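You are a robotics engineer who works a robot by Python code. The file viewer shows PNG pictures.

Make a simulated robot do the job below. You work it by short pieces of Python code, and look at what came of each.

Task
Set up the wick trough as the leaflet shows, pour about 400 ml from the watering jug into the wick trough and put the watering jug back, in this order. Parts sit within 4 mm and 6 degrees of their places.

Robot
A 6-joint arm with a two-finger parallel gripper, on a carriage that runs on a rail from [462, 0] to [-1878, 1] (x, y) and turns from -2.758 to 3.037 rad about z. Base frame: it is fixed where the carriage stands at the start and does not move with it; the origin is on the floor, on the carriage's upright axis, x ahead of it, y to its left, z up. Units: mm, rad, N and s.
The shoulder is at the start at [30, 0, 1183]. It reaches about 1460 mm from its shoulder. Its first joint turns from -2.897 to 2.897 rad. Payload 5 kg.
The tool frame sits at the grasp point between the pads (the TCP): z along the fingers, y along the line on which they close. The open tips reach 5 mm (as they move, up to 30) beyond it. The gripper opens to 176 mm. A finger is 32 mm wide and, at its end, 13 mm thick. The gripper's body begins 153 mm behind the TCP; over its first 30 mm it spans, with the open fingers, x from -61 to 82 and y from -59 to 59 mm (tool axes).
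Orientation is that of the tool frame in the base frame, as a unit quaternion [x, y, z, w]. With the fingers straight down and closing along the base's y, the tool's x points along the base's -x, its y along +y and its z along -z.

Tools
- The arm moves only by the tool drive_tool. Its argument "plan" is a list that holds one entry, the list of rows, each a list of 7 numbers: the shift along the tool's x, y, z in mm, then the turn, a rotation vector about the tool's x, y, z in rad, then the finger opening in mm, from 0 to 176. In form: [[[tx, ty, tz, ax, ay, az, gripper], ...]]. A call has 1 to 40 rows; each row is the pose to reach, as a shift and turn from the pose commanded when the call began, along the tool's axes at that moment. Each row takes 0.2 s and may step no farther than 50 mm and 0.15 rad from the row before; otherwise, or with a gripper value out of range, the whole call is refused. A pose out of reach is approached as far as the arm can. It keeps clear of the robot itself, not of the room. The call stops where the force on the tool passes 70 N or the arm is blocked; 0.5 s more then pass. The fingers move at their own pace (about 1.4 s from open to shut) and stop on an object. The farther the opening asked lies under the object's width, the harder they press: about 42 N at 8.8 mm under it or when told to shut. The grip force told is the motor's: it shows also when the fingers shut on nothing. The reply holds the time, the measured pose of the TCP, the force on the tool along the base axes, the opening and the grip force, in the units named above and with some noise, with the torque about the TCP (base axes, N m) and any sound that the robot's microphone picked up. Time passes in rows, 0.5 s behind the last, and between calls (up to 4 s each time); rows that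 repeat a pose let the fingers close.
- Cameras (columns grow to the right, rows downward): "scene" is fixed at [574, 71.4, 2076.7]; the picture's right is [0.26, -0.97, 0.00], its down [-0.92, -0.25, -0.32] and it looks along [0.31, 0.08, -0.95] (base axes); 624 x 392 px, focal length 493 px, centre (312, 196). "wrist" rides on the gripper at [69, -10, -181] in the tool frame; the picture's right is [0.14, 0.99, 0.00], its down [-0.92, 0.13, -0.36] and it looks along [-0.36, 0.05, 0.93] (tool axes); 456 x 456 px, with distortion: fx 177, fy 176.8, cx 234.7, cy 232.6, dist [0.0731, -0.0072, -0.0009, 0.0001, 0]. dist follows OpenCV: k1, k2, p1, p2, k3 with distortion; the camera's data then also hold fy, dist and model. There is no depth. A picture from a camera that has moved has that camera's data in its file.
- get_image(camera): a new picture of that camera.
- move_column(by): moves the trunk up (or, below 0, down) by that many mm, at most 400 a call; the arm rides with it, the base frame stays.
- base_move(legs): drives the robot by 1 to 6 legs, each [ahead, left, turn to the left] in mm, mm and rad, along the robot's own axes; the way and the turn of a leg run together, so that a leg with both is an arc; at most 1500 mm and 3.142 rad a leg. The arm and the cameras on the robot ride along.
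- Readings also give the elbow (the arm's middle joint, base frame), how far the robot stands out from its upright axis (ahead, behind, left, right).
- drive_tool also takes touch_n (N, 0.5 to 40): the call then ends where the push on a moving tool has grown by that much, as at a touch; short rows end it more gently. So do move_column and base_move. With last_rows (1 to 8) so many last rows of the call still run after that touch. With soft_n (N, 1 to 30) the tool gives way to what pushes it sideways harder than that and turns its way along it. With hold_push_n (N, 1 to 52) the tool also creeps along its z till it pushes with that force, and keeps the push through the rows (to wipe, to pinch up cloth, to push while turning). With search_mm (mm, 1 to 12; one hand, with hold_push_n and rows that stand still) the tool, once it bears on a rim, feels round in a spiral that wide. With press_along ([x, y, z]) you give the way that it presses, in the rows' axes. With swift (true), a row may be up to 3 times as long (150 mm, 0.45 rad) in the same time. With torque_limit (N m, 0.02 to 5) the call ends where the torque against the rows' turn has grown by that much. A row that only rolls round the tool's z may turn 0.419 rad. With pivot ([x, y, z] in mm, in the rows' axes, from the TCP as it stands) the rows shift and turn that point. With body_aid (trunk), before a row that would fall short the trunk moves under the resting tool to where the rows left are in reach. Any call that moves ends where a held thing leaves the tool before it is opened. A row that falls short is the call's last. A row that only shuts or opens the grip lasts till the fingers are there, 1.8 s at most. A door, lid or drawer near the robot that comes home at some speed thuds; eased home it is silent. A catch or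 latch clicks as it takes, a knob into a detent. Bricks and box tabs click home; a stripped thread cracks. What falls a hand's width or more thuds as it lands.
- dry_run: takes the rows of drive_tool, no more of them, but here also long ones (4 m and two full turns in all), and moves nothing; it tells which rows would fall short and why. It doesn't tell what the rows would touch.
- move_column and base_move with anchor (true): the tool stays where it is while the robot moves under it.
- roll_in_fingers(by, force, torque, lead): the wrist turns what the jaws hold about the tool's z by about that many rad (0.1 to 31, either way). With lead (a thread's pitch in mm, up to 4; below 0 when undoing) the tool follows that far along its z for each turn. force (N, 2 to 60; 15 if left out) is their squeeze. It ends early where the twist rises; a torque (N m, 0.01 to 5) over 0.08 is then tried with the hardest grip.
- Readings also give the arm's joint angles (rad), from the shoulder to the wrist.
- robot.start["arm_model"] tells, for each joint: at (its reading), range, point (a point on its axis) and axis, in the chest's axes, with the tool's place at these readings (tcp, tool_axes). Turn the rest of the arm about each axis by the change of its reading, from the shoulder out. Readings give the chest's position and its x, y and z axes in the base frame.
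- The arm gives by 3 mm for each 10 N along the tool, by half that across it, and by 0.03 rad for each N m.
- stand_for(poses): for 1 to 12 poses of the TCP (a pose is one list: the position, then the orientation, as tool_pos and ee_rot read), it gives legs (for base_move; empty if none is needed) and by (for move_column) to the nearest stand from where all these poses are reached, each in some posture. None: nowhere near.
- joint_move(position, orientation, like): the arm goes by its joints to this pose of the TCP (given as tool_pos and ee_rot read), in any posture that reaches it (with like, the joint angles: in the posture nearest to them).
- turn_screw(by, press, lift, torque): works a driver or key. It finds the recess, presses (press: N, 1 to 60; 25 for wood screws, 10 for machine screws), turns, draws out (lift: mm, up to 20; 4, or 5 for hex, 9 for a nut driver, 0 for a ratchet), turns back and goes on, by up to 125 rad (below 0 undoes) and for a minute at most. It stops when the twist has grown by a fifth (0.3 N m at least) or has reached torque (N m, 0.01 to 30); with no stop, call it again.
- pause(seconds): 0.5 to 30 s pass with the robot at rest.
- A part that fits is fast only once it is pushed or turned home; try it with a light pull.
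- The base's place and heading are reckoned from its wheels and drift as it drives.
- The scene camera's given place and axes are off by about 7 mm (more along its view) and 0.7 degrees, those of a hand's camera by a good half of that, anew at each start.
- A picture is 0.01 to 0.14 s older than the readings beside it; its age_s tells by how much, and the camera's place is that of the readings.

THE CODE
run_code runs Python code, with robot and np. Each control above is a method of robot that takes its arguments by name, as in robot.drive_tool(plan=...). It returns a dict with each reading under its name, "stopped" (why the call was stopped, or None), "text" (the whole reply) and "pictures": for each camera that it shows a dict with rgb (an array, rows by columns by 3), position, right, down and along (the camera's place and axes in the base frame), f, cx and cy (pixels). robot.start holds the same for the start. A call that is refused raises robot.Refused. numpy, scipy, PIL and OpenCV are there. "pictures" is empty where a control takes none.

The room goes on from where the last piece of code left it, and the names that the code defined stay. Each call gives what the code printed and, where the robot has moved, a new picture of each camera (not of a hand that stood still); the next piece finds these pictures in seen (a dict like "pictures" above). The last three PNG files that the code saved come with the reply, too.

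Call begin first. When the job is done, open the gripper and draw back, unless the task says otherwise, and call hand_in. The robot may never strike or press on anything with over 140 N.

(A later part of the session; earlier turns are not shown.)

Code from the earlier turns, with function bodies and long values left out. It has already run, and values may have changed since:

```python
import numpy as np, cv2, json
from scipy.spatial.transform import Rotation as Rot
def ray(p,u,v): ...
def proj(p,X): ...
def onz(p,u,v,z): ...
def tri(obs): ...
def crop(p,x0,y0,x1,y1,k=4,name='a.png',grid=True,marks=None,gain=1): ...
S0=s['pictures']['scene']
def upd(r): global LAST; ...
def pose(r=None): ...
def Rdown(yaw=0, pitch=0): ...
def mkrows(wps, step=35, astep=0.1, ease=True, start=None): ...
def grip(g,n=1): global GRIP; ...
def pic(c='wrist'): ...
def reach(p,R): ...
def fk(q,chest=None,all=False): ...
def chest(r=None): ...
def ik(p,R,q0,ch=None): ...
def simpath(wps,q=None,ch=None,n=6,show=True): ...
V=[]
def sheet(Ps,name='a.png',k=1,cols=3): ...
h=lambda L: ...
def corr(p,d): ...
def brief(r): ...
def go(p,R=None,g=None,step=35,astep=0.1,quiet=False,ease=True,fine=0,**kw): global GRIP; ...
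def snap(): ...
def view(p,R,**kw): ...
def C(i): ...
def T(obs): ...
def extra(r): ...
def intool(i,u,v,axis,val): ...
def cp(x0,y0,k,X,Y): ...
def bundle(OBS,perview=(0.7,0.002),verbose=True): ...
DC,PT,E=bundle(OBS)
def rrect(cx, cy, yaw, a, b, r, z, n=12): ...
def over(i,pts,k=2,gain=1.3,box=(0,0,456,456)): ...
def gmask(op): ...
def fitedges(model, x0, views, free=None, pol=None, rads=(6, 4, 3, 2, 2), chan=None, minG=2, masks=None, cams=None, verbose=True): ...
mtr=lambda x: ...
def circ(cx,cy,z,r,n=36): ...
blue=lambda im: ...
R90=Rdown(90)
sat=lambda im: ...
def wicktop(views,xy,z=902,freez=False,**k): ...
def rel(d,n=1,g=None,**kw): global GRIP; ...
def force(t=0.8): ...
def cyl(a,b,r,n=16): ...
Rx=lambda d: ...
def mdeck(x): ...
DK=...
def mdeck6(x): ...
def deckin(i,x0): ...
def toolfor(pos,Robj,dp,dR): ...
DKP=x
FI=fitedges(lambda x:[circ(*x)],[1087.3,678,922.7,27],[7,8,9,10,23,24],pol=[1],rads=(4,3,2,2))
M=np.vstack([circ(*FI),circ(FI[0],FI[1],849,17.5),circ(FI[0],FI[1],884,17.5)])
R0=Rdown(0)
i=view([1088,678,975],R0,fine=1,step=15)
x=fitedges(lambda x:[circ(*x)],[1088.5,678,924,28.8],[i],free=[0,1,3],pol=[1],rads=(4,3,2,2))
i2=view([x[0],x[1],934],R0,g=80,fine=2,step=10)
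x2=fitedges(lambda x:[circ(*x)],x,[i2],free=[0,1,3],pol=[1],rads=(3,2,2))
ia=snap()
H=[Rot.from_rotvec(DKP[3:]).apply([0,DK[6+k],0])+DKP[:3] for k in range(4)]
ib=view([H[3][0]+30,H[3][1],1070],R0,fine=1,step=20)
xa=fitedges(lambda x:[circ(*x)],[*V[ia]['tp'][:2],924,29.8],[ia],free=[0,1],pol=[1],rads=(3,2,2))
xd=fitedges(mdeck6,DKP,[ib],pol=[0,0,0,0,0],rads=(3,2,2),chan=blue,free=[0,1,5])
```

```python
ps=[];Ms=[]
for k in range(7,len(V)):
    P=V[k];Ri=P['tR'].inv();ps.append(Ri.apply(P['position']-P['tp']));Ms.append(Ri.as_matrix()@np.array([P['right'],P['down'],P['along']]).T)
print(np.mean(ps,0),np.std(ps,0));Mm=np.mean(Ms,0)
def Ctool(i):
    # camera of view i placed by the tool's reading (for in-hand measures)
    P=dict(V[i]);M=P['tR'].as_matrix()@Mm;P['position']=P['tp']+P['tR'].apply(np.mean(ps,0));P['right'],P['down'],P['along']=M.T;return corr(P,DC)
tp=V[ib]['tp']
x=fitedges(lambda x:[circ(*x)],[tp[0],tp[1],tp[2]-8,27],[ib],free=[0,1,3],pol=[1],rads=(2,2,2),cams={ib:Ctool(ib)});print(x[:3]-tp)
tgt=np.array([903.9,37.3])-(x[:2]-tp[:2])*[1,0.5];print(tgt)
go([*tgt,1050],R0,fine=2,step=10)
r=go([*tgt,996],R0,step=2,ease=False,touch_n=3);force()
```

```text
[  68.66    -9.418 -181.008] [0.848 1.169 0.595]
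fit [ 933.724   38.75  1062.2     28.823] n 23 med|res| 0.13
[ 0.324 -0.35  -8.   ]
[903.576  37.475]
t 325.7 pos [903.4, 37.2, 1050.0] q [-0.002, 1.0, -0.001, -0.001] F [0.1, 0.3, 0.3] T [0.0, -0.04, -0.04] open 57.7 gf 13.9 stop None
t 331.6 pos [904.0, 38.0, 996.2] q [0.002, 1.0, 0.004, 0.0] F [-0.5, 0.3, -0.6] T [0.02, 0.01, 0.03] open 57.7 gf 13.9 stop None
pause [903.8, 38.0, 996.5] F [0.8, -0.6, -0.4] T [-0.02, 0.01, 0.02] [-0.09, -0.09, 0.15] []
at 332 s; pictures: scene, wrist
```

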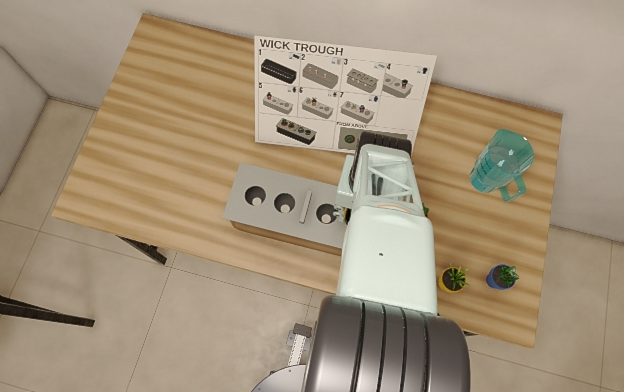

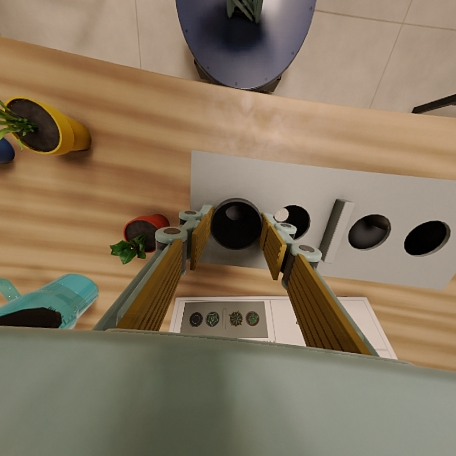

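```python
ic=snap()
rel([0,0,-8],n=8,touch_n=2);force()
id_=snap()
sheet([crop(V[k],190,180,290,270,6,None,gain=1.6) for k in (ib,ic,id_)],'a.png',1,3)
```

```text
t 333.8 pos [903.9, 37.9, 996.0] q [0.003, 1.0, 0.002, -0.001] F [0.6, 0.1, 0.4] T [-0.07, -0.05, -0.05] open 57.7 gf 13.9 stop stopped in row 2: the force on the tool changed by as much as was asked; the commanded pose now lies on the row's line, as far along as the tool got
    heard: snap | stopped in row 2: the force on the tool changed by as much as was asked; the commanded pose now lies on the row's line, as far along as the tool got
pause [903.9, 37.9, 996.0] F [0.4, 0.0, 0.0] T [-0.07, 0.0, -0.05] [0.26, -0.36, 0.13] []
at 335 s; pictures: scene, wrist, a.png
```

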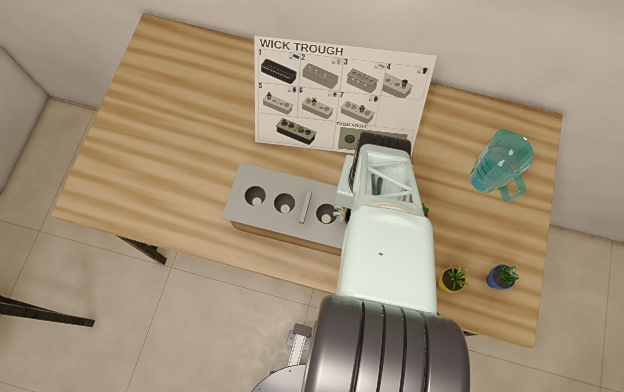

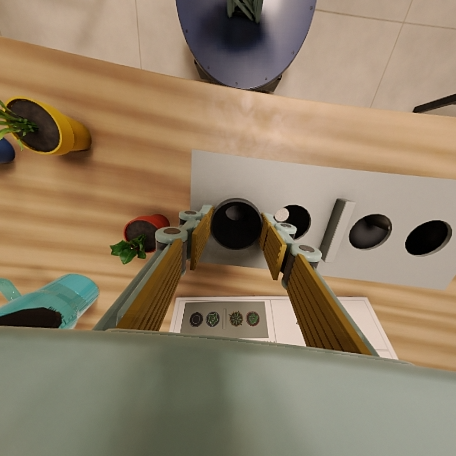

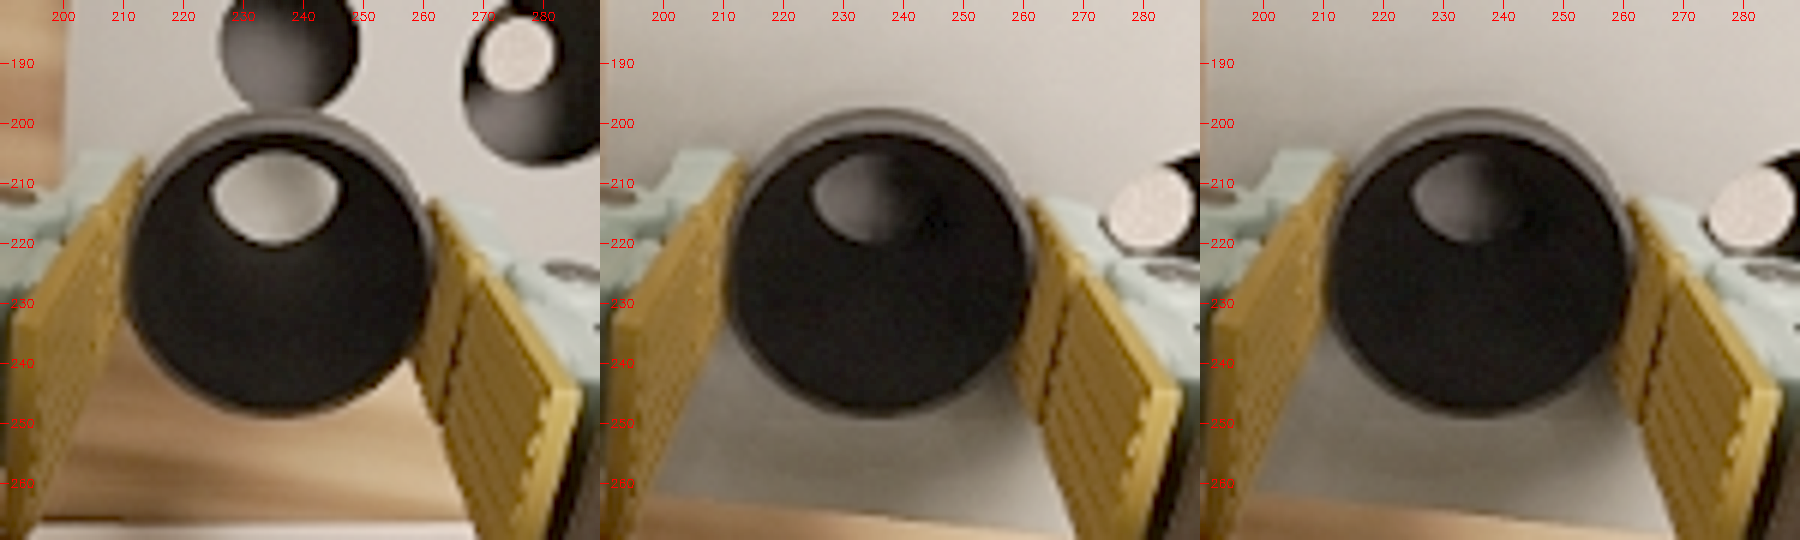

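```python
rel([0,0,-2.5],n=3);force()
rel([0,0,2]);
grip(80,2)
p,_=pose()
go([p[0],p[1],1100],R0,step=15,quiet=True)
n0=len(V)
for p,R in [([950,-60,1120],Rdown(0)),([900,-250,1120],Rdown(0)),([860,-130,1100],Rdown(-70)),([1000,-200,1200],Rdown(0))]:
    view(p,R,g=176)
sheet(V[n0:n0+2],'a.png',2,2);sheet(V[n0+2:],'b.png',2,2)
```

```text
t 335.8 pos [903.9, 37.9, 996.0] q [0.003, 1.0, 0.002, -0.001] F [-0.2, 0.6, 5.3] T [-0.03, 0.02, -0.05] open 57.7 gf 14.0 stop None
pause [903.9, 37.9, 996.0] F [-0.1, -1.0, 5.4] T [-0.06, 0.0, 0.0] [-0.09, -0.45, 5.7] []
t 337.3 pos [903.6, 38.4, 995.2] q [0.003, 1.0, 0.002, -0.001] F [0.7, -0.3, 0.8] T [-0.06, -0.02, -0.02] open 57.7 gf 13.9 stop None
t 338.3 pos [903.6, 38.5, 995.3] q [0.003, 1.0, 0.002, -0.001] F [-1.0, -0.1, -0.9] T [-0.02, 0.0, -0.03] open 80.3 gf 0.1 stop None
view 57 [ 949.5  -61.8 1119.8]
view 58 [ 899.7 -248.4 1119.8]
view 59 [ 859.7 -129.2 1100.6]
view 60 [1000.7 -201.6 1199.6]
at 353 s; pictures: scene, wrist, a.png, b.png
```

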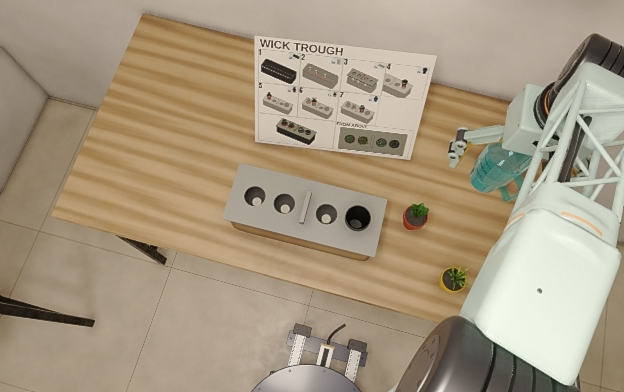

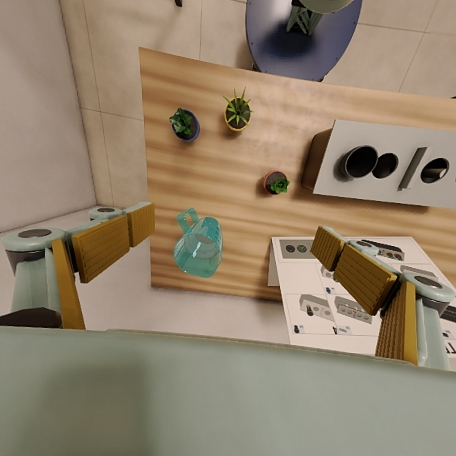

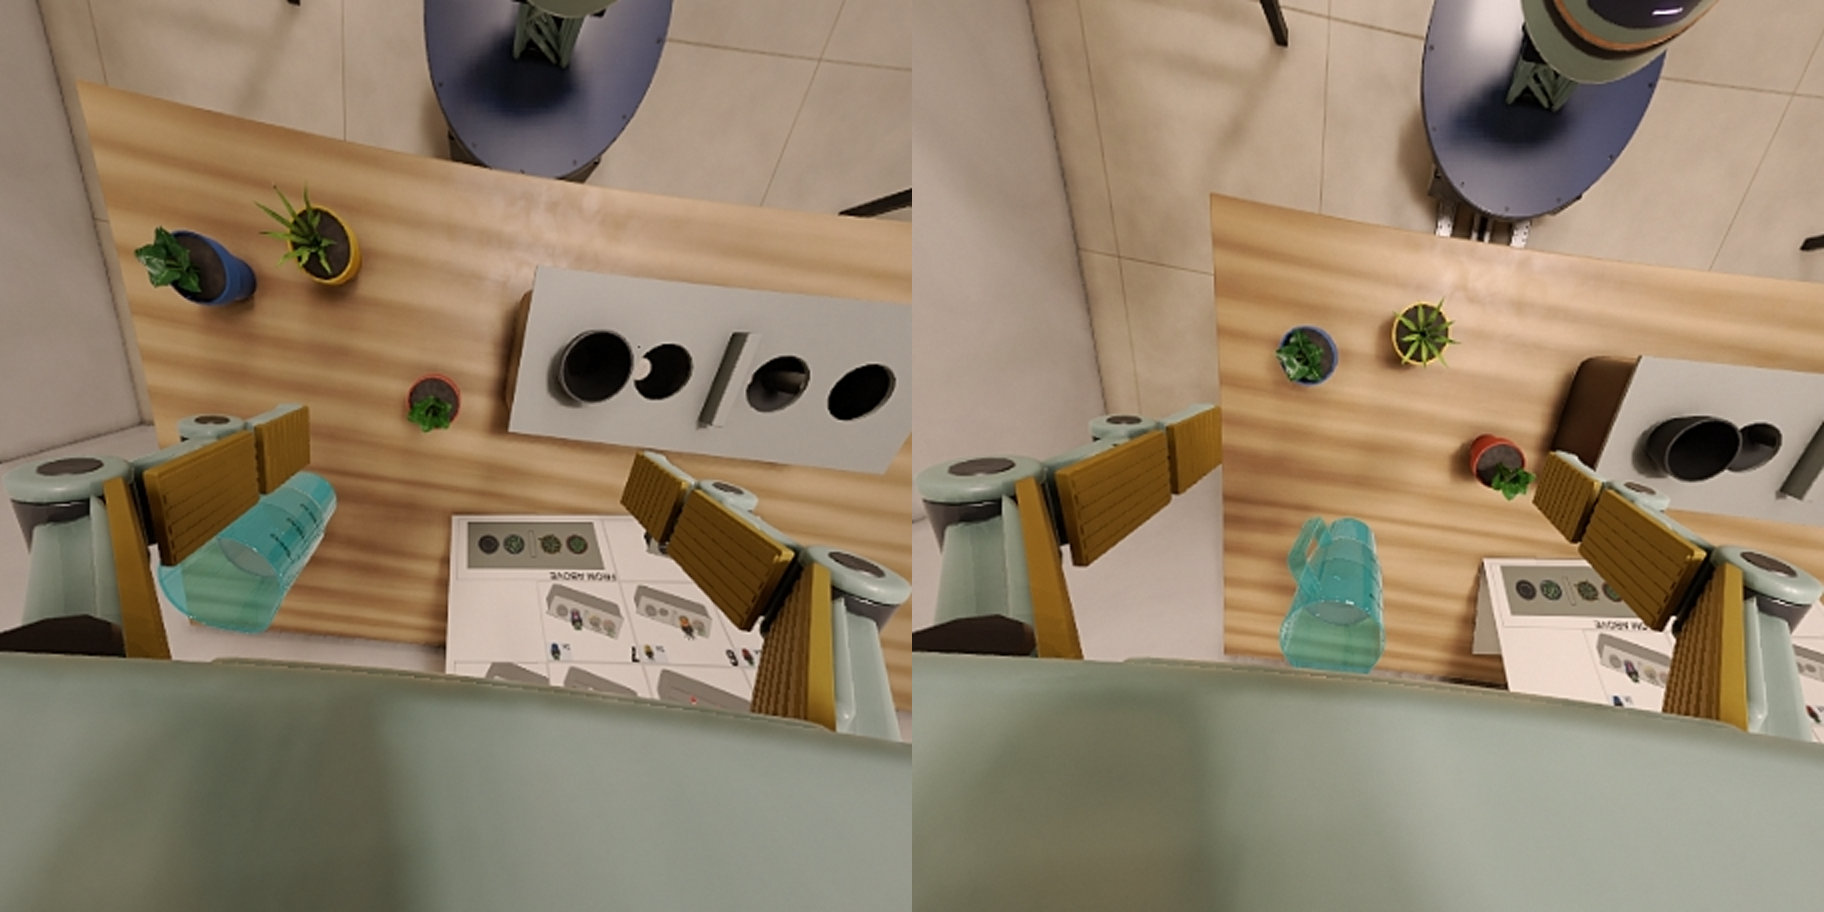

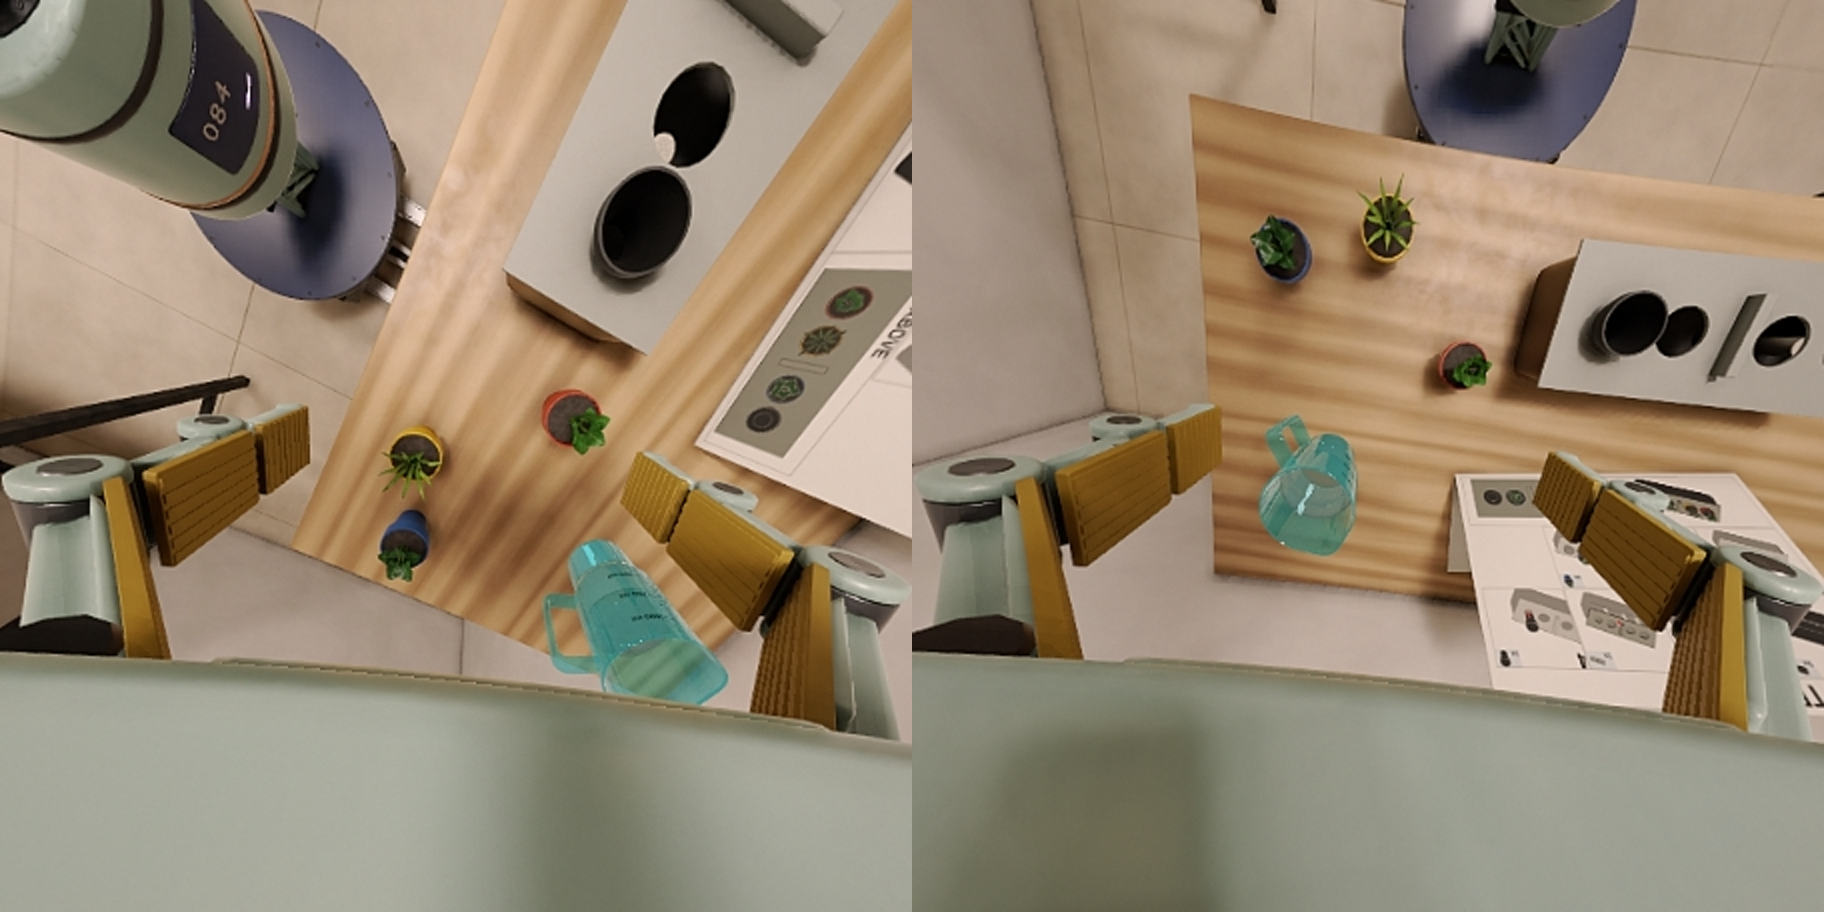

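```python
a,b,c,d=57,58,59,60
pr=T(h([(a,434,400),(b,1500-912,464),(c,573,419),(d,1465-912,365)]));py=T(h([(a,318,243),(b,1421-912,333),(c,416,457),(d,1387-912,227)]));pb=T(h([(a,193,268),(b,1309-912,355),(c,405,550),(d,1284-912,251)]))
print(pr,py,pb)
print('plant tops',T(h([(a,432,414),(b,1514-912,482),(c,591,432),(d,1472-912,373)])),T(h([(a,160,258),(b,1299-912,355),(c,399,568),(d,1273-912,240)])))
POT={'r':pr[0],'y':py[0],'b':pb[0]}
ims=[]
for n in 'ryb':
    for k in (a,b,c,d):
        u,v=proj(C(k),POT[n])[0]
        ims.append(over(k,np.vstack([circ(*POT[n],31),circ(*POT[n][:2],849,21)]),6,1.2,(int(u)-36,int(v)-36,int(u)+36,int(v)+36)))
sheet(ims,'a.png',1,4)
```

```text
(array([ 965.499, -101.079,  910.848]), [0.5, 0.6, 0.2, 0.5]) (array([ 836.266, -219.998,  910.719]), [1.4, 1.0, 1.1, 0.6]) (array([ 875.088, -331.321,  916.456]), [1.1, 2.5, 0.8, 1.3])
plant tops (array([970.402, -99.468, 953.869]), [0.9, 2.2, 1.2, 1.5]) (array([ 873.102, -333.993,  948.959]), [0.9, 2.5, 1.9, 0.5])
at 353 s; pictures: a.png
```

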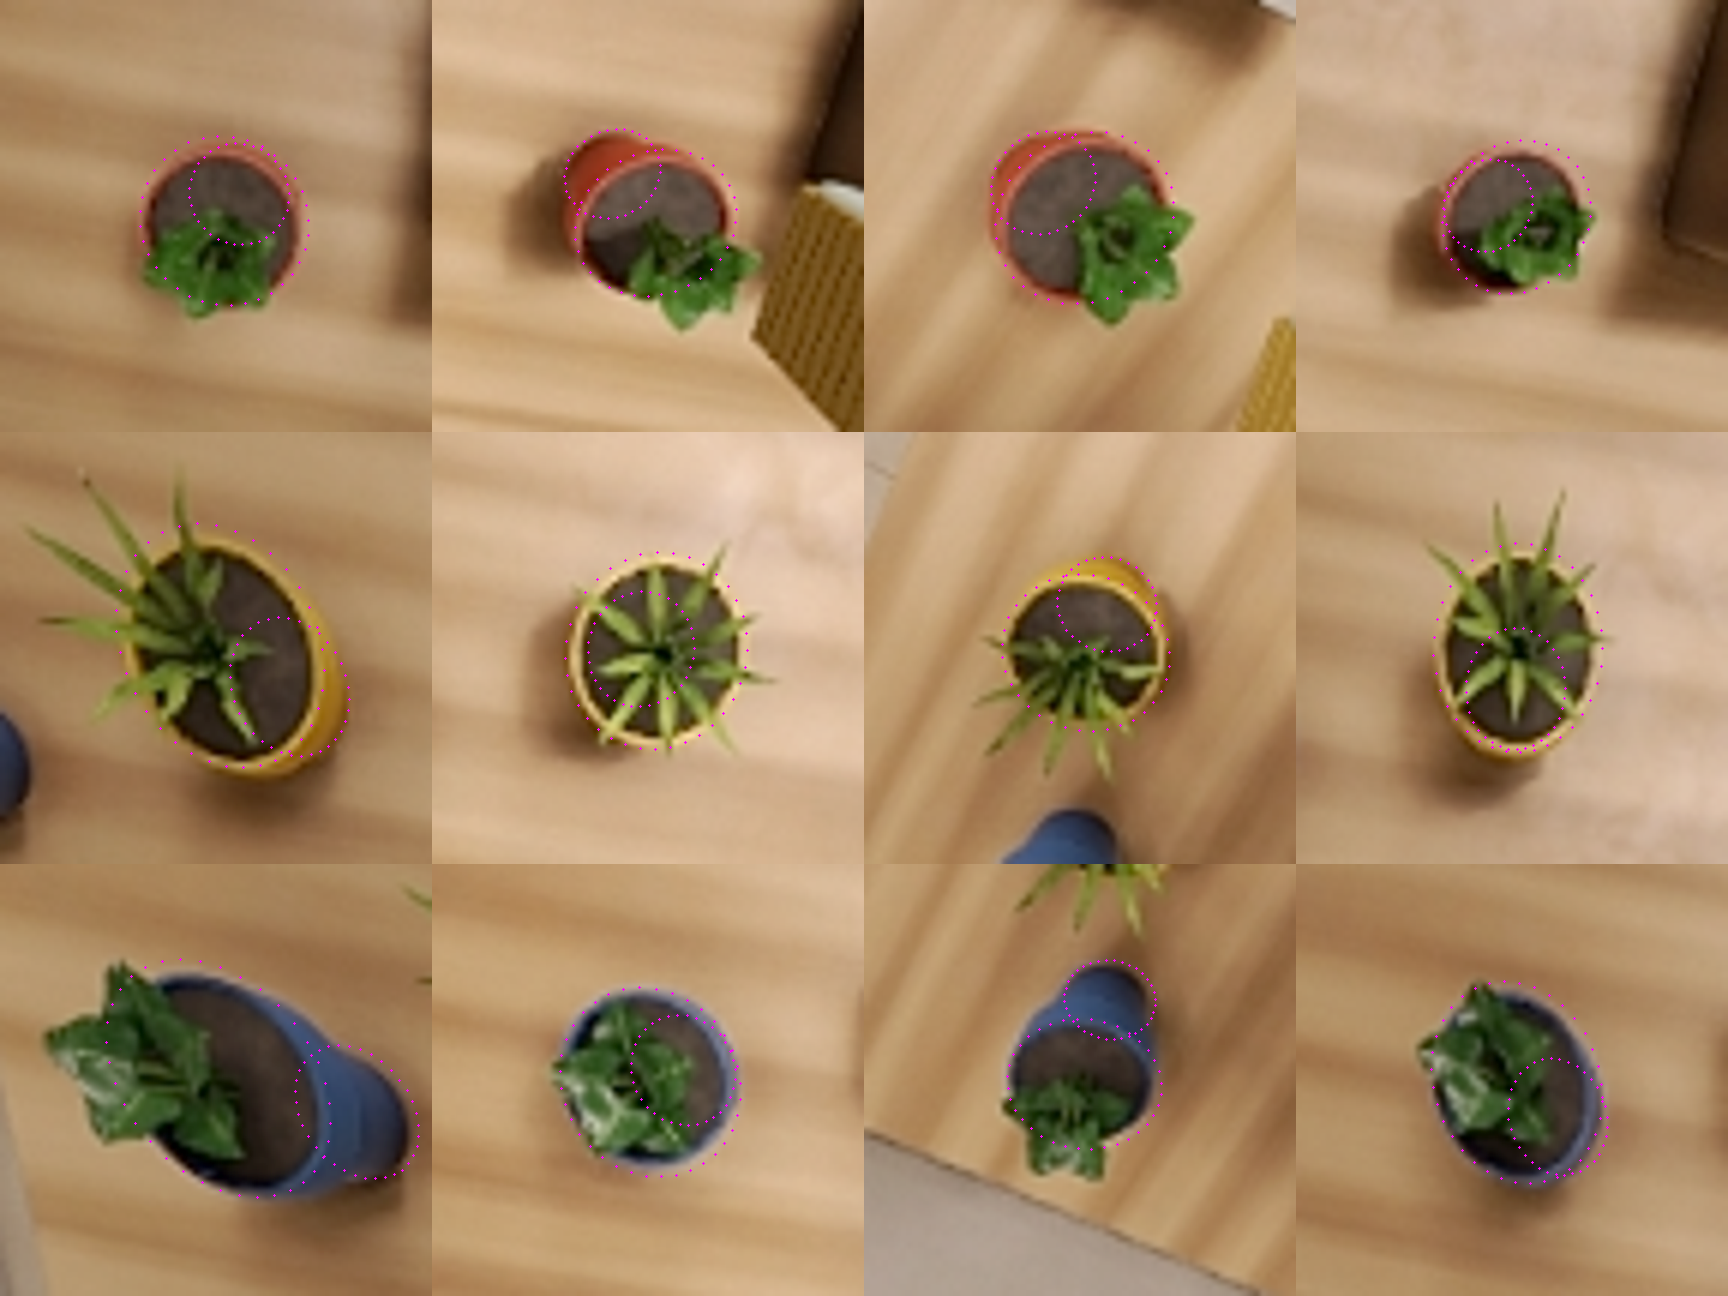

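```python
def rimfit(n,views,x0=None,free=[0,1,2,3],cams=None):
    # inner edge of the rim (soil darker inside)
    ch={'r':lambda im:im[...,0],'y':lambda im:im[...,0],'b':lambda im:im[...,2]}[n]
    return fitedges(lambda x:[circ(*x)],x0 if x0 is not None else [*POT[n],26.5],views,free=free,pol=[1],rads=(2.5,2,1.5),chan=ch,cams=cams,minG=6)
RIM={}
RIM['r']=rimfit('r',[a,b,c,d,49,50,56]);RIM['y']=rimfit('y',[a,b,c,d,54,56]);RIM['b']=rimfit('b',[a,b,c,d])
def prof(n,pr): return np.vstack([circ(*RIM[n][:2],z,r,48) for z,r in pr])
pr=[(913,29.5),(895,28),(895,24),(849,19.5)]
sheet([over(56,prof('y',pr),9,1.3,(0,80,100,180)),over(54,prof('y',pr),9,1.3,(30,60,130,160)),over(50,prof('r',pr),9,1.3,(25,110,125,210)),over(54,prof('b',pr),9,1.3,(0,80,100,180))],'a.png',1,2)
```

```text
fit [ 967.208 -101.902  914.246   27.684] n 203 med|res| 0.26
fit [ 836.646 -219.312  913.361   27.062] n 207 med|res| 0.31
fit [ 875.293 -335.337  910.666   28.021] n 124 med|res| 0.28
at 353 s; pictures: a.png
```

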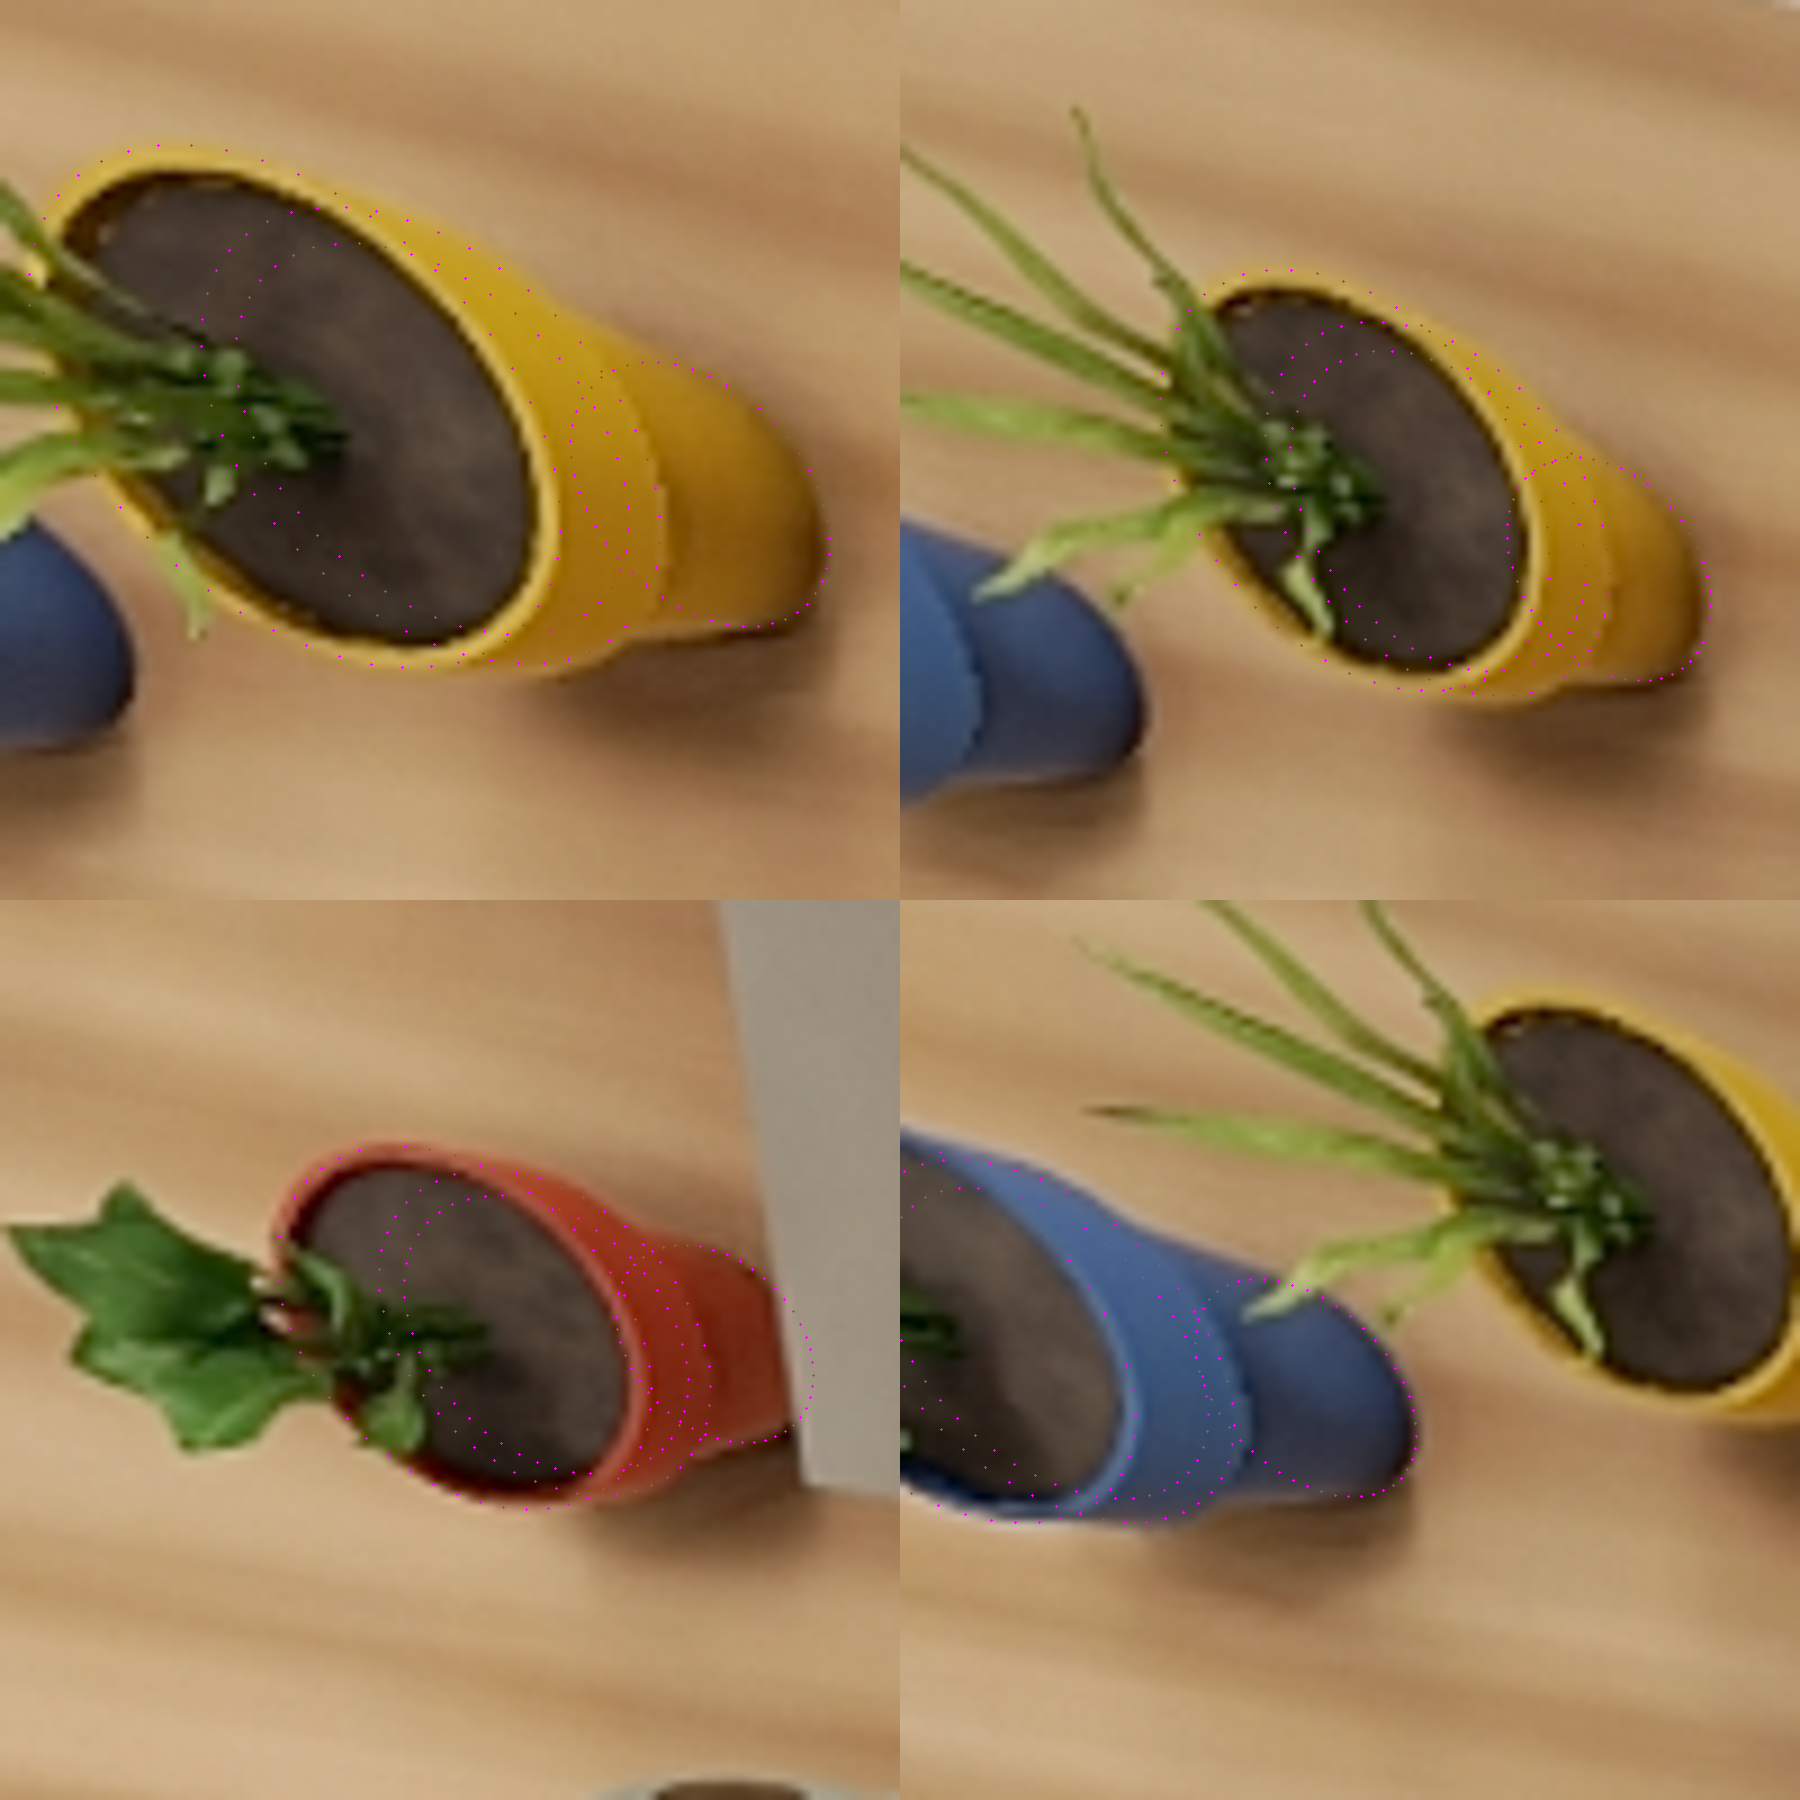

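```python
go([967,-102,1100],R90,g=90,quiet=True)
i=view([967.2,-102,1000],R90,fine=1,step=20)
x=rimfit('r',[i],[*RIM['r'][:2],913.5,27.5],free=[0,1])
i2=view([x[0],x[1],931],R90,g=84,fine=2,step=10)
x2=rimfit('r',[i2],x,free=[0,1],cams={i2:Ctool(i2)});print(x2[:3]-V[i2]['tp'])
sheet([over(i,circ(*x),7,1.3,(180,160,300,280)),over(Ctool(i2),circ(*x2),7,1.3,(180,160,300,280))],'a.png',1,2)
```

```text
view 61 [ 967.5 -101.  1001.9]
fit [ 968.367 -100.567  913.5     27.5  ] n 28 med|res| 0.21
view 62 [ 968.3 -100.3  930.8]
fit [ 966.619 -101.516  913.5     27.5  ] n 23 med|res| 0.17
[ -1.681  -1.216 -17.3  ]
at 364 s; pictures: scene, wrist, a.png
```

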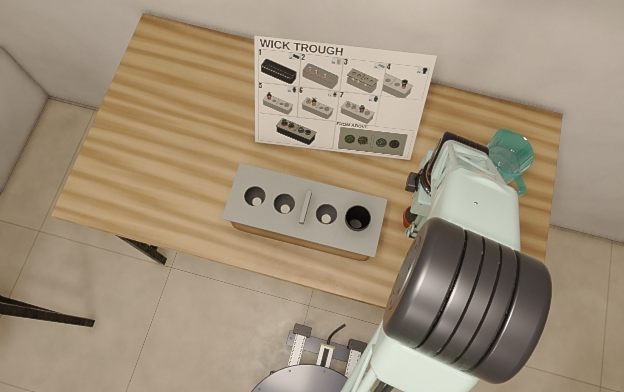

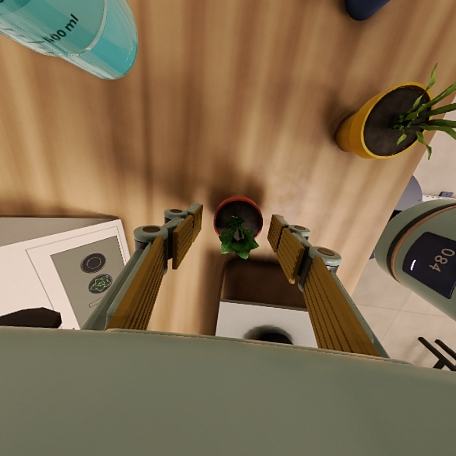

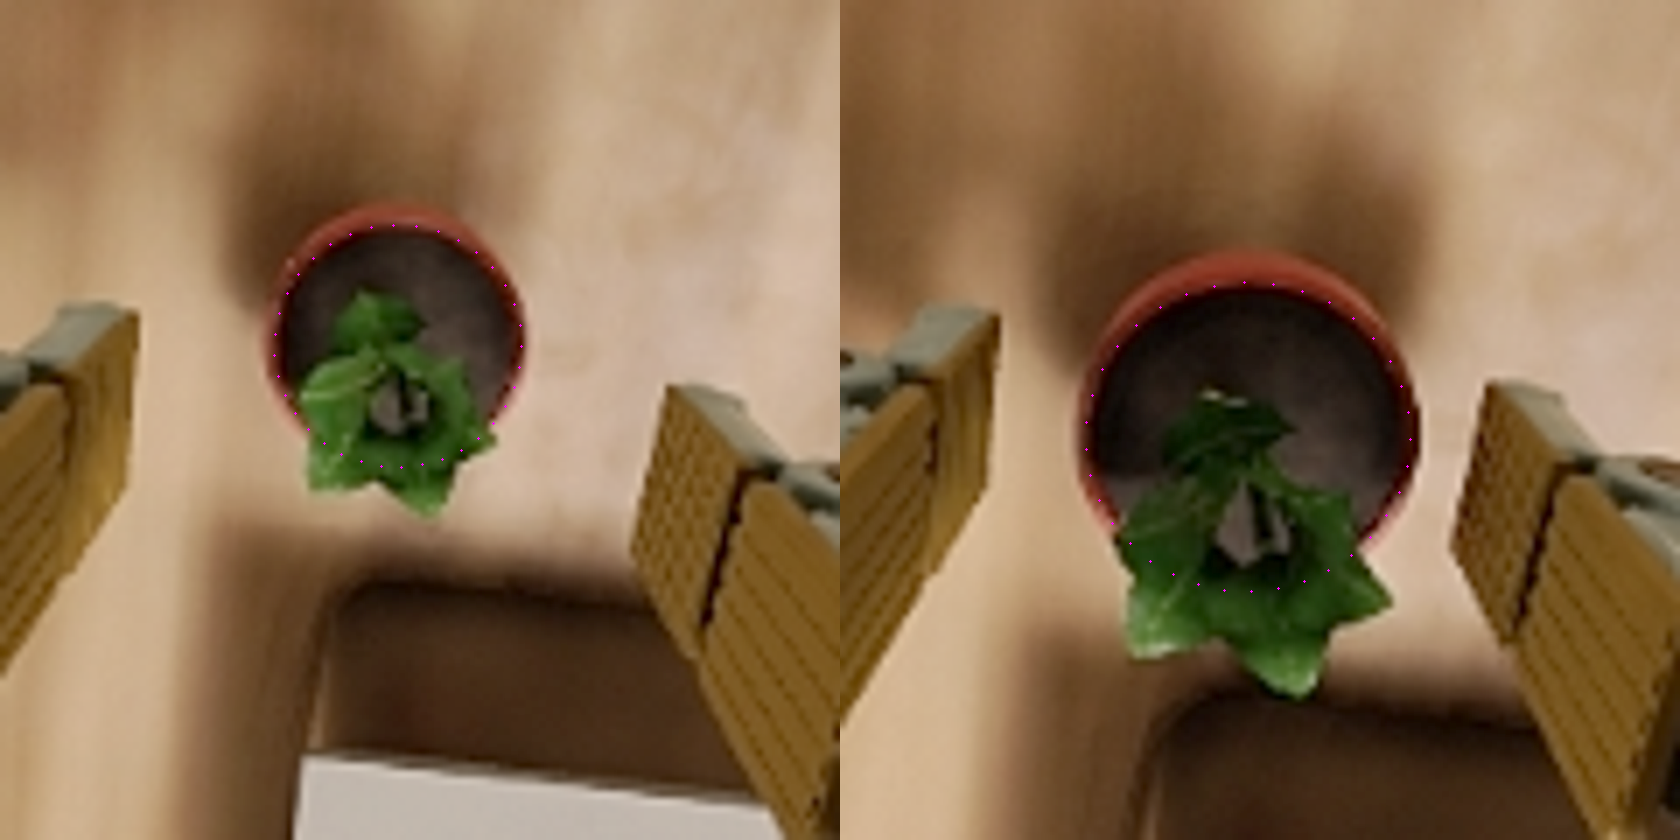

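```python
rel([-1.5,-0.8,0])
grip(53.5,3)
p,_=pose()
rel([0,0,30],n=6);force()
ia=snap()
go([p[0],p[1],1130],R90,step=25,quiet=True)
go([H[0][0],H[0][1],1130],R90,step=30,quiet=True)
ib=view([H[0][0],H[0][1],1055],R90,fine=2,step=15)
tp=V[ib]['tp']
x=rimfit('r',[ib],[tp[0],tp[1],tp[2]-17.3,27.2],free=[0,1],cams={ib:Ctool(ib)});print(x[:3]-tp)
xd=fitedges(mdeck6,DKP,[ib],pol=[0,0,0,0,0],rads=(3,2,2),chan=blue,free=[0,1],cams={ib:Ctool(ib)})
sheet([crop(V[ia],180,160,300,280,7,None,gain=1.3),over(Ctool(ib),np.vstack([circ(*x)]+mdeck6(xd)),7,1.3,(180,160,300,280))],'a.png',1,2)
```

```text
t 364.7 pos [966.9, -100.3, 930.7] q [0.709, -0.705, 0.0, 0.002] F [-0.3, -1.2, -0.1] T [0.02, 0.01, -0.01] open 83.8 gf 0.0 stop None
t 365.9 pos [966.9, -100.3, 930.8] q [0.709, -0.705, 0.0, 0.001] F [-0.4, -0.6, 0.5] T [-0.01, -0.01, 0.02] open 58.7 gf 18.3 stop None
t 367.6 pos [967.6, -100.7, 958.6] q [0.709, -0.705, -0.001, 0.001] F [-0.5, -0.2, -0.8] T [0.02, 0.0, 0.01] open 58.7 gf 18.5 stop None
pause [967.5, -100.6, 958.7] F [-0.2, 0.4, -0.1] T [-0.02, 0.01, 0.0] [-0.04, 0.02, -0.76] []
view 64 [ 899.5  287.4 1055.9]
fit [ 900.132  286.699 1038.6     27.2  ] n 13 med|res| 0.06
[  0.632  -0.701 -17.3  ]
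fit [900.735 164.271 956.454  -0.001  -0.006   0.012] n 103 med|res| 0.22
at 378 s; pictures: scene, wrist, a.png
```

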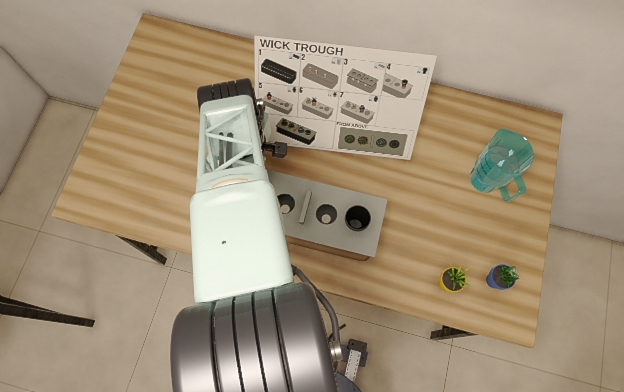

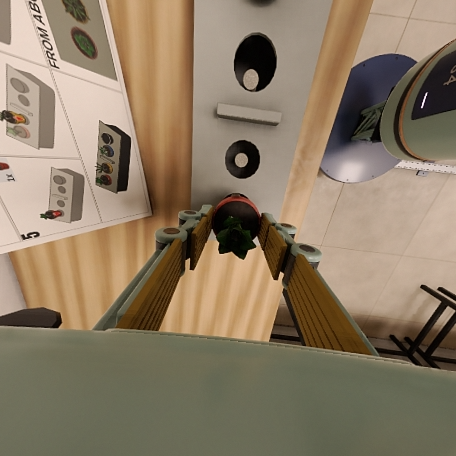

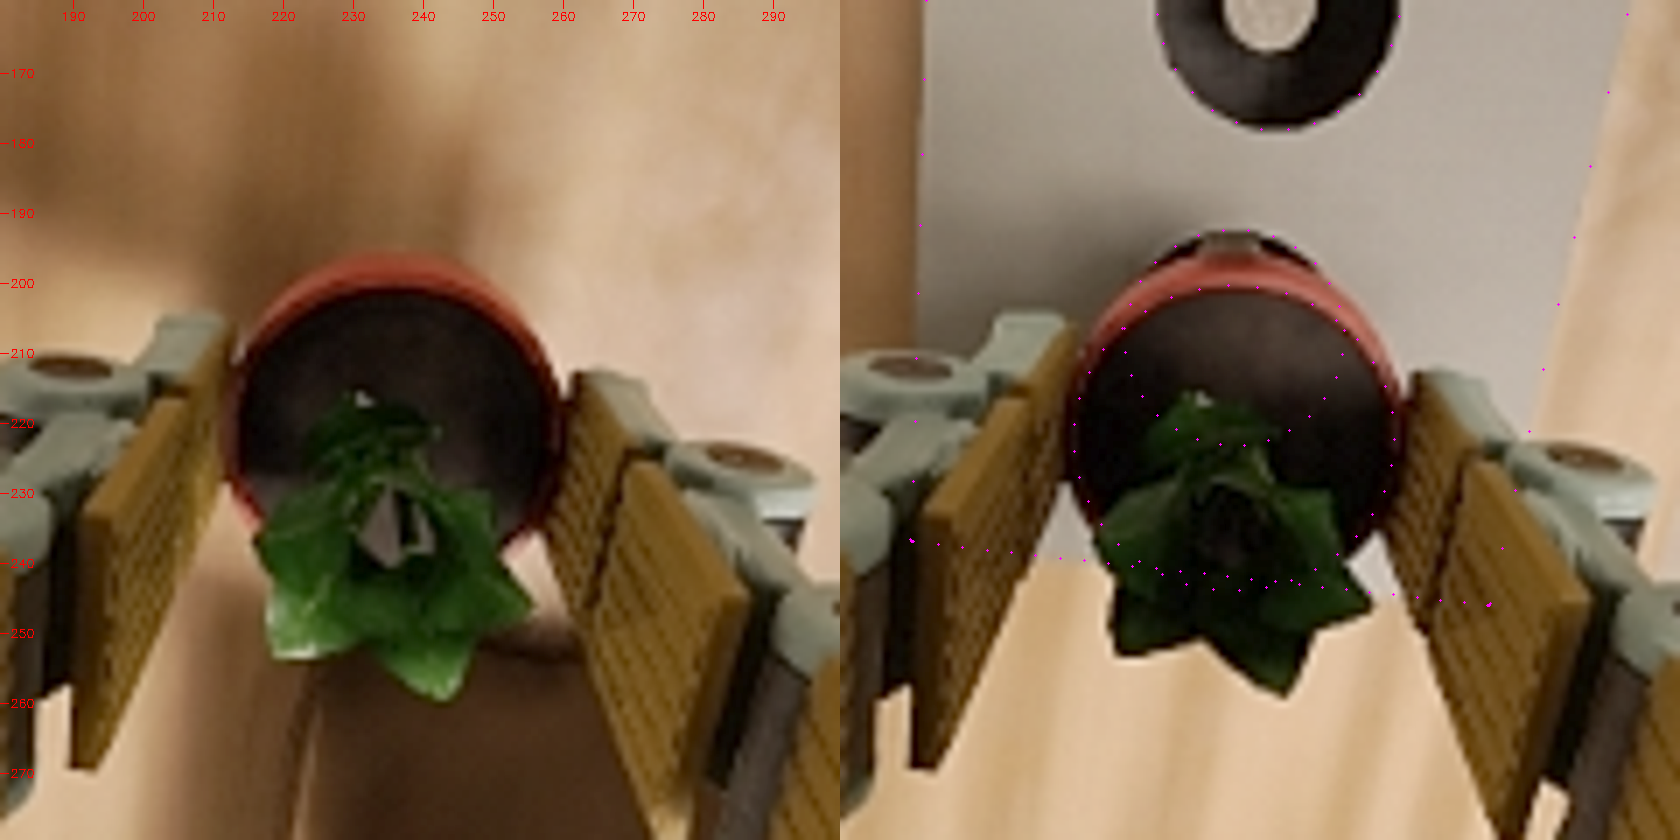

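```python
r=go([899.3,288.3,986],R90,step=2.5,ease=False,touch_n=4);force()
```

```text
t 384.0 pos [899.8, 285.8, 990.4] q [-0.706, 0.708, 0.0, -0.001] F [0.7, -0.1, 0.9] T [0.01, -0.01, 0.01] open 58.7 gf 18.6 stop stopped in row 28: the force on the tool changed by as much as was asked; the commanded pose now lies on the row's line, as far along as the tool got
    stopped in row 28: the force on the tool changed by as much as was asked; the commanded pose now lies on the row's line, as far along as the tool got
pause [899.8, 285.8, 990.4] F [-0.1, -0.5, 0.2] T [-0.04, -0.03, -0.01] [-0.2, -0.13, -0.02] []
at 385 s; pictures: scene, wrist
```

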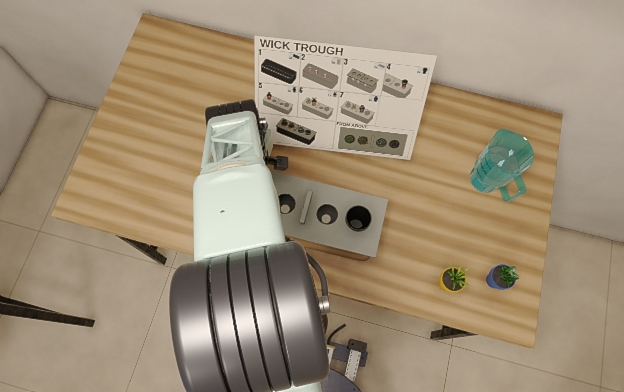

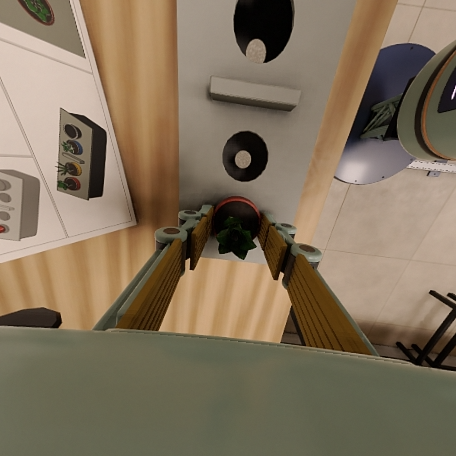

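```python
rel([0,0,-2.5],n=3);force()
rel([0,0,2]);
grip(80,2)
p,_=pose()
go([p[0],p[1],1110],R90,step=15,quiet=True)
i1=view([950,165,1110],R0,g=176)
x=fitedges(mdeck6,DKP,[i1],pol=[0,0,0,0,0],rads=(3,2,2),chan=blue)
sheet([over(i1,np.vstack(mdeck6(DKP)+[circ(*PT['peg%d'%j][:2],907,11.2) for j in range(3)]),5,1.2,(60,60,400,240))],'a.png',1,1)
go([840,-219,1110],R90,g=90,quiet=True)
Sa=pic('scene');sheet([crop(S0,215,150,400,275,5,None),crop(Sa,215,150,400,275,5,None)],'b.png',1,2)
```

```text
t 385.6 pos [899.9, 285.8, 989.8] q [-0.706, 0.708, 0.0, -0.001] F [-0.8, -0.4, 9.2] T [-0.02, 0.03, 0.01] open 58.7 gf 18.8 stop None
pause [899.9, 285.8, 989.8] F [-0.6, -0.9, 7.9] T [-0.06, 0.0, 0.0] [-0.29, -0.08, 7.98] []
t 386.8 pos [899.9, 285.8, 989.8] q [-0.706, 0.708, 0.0, -0.001] F [0.7, 0.2, 1.9] T [0.02, 0.0, 0.0] open 58.7 gf 18.4 stop None
t 387.8 pos [899.4, 287.5, 989.1] q [-0.707, 0.708, -0.002, 0.003] F [-0.1, 0.4, 0.3] T [-0.01, -0.03, 0.02] open 80.2 gf 0.2 stop None
view 65 [ 949.7  164.7 1111.8]
fit [900.374 161.389 957.306   0.001  -0.005   0.011] n 177 med|res| 0.16
at 399 s; pictures: scene, wrist, a.png, b.png
```

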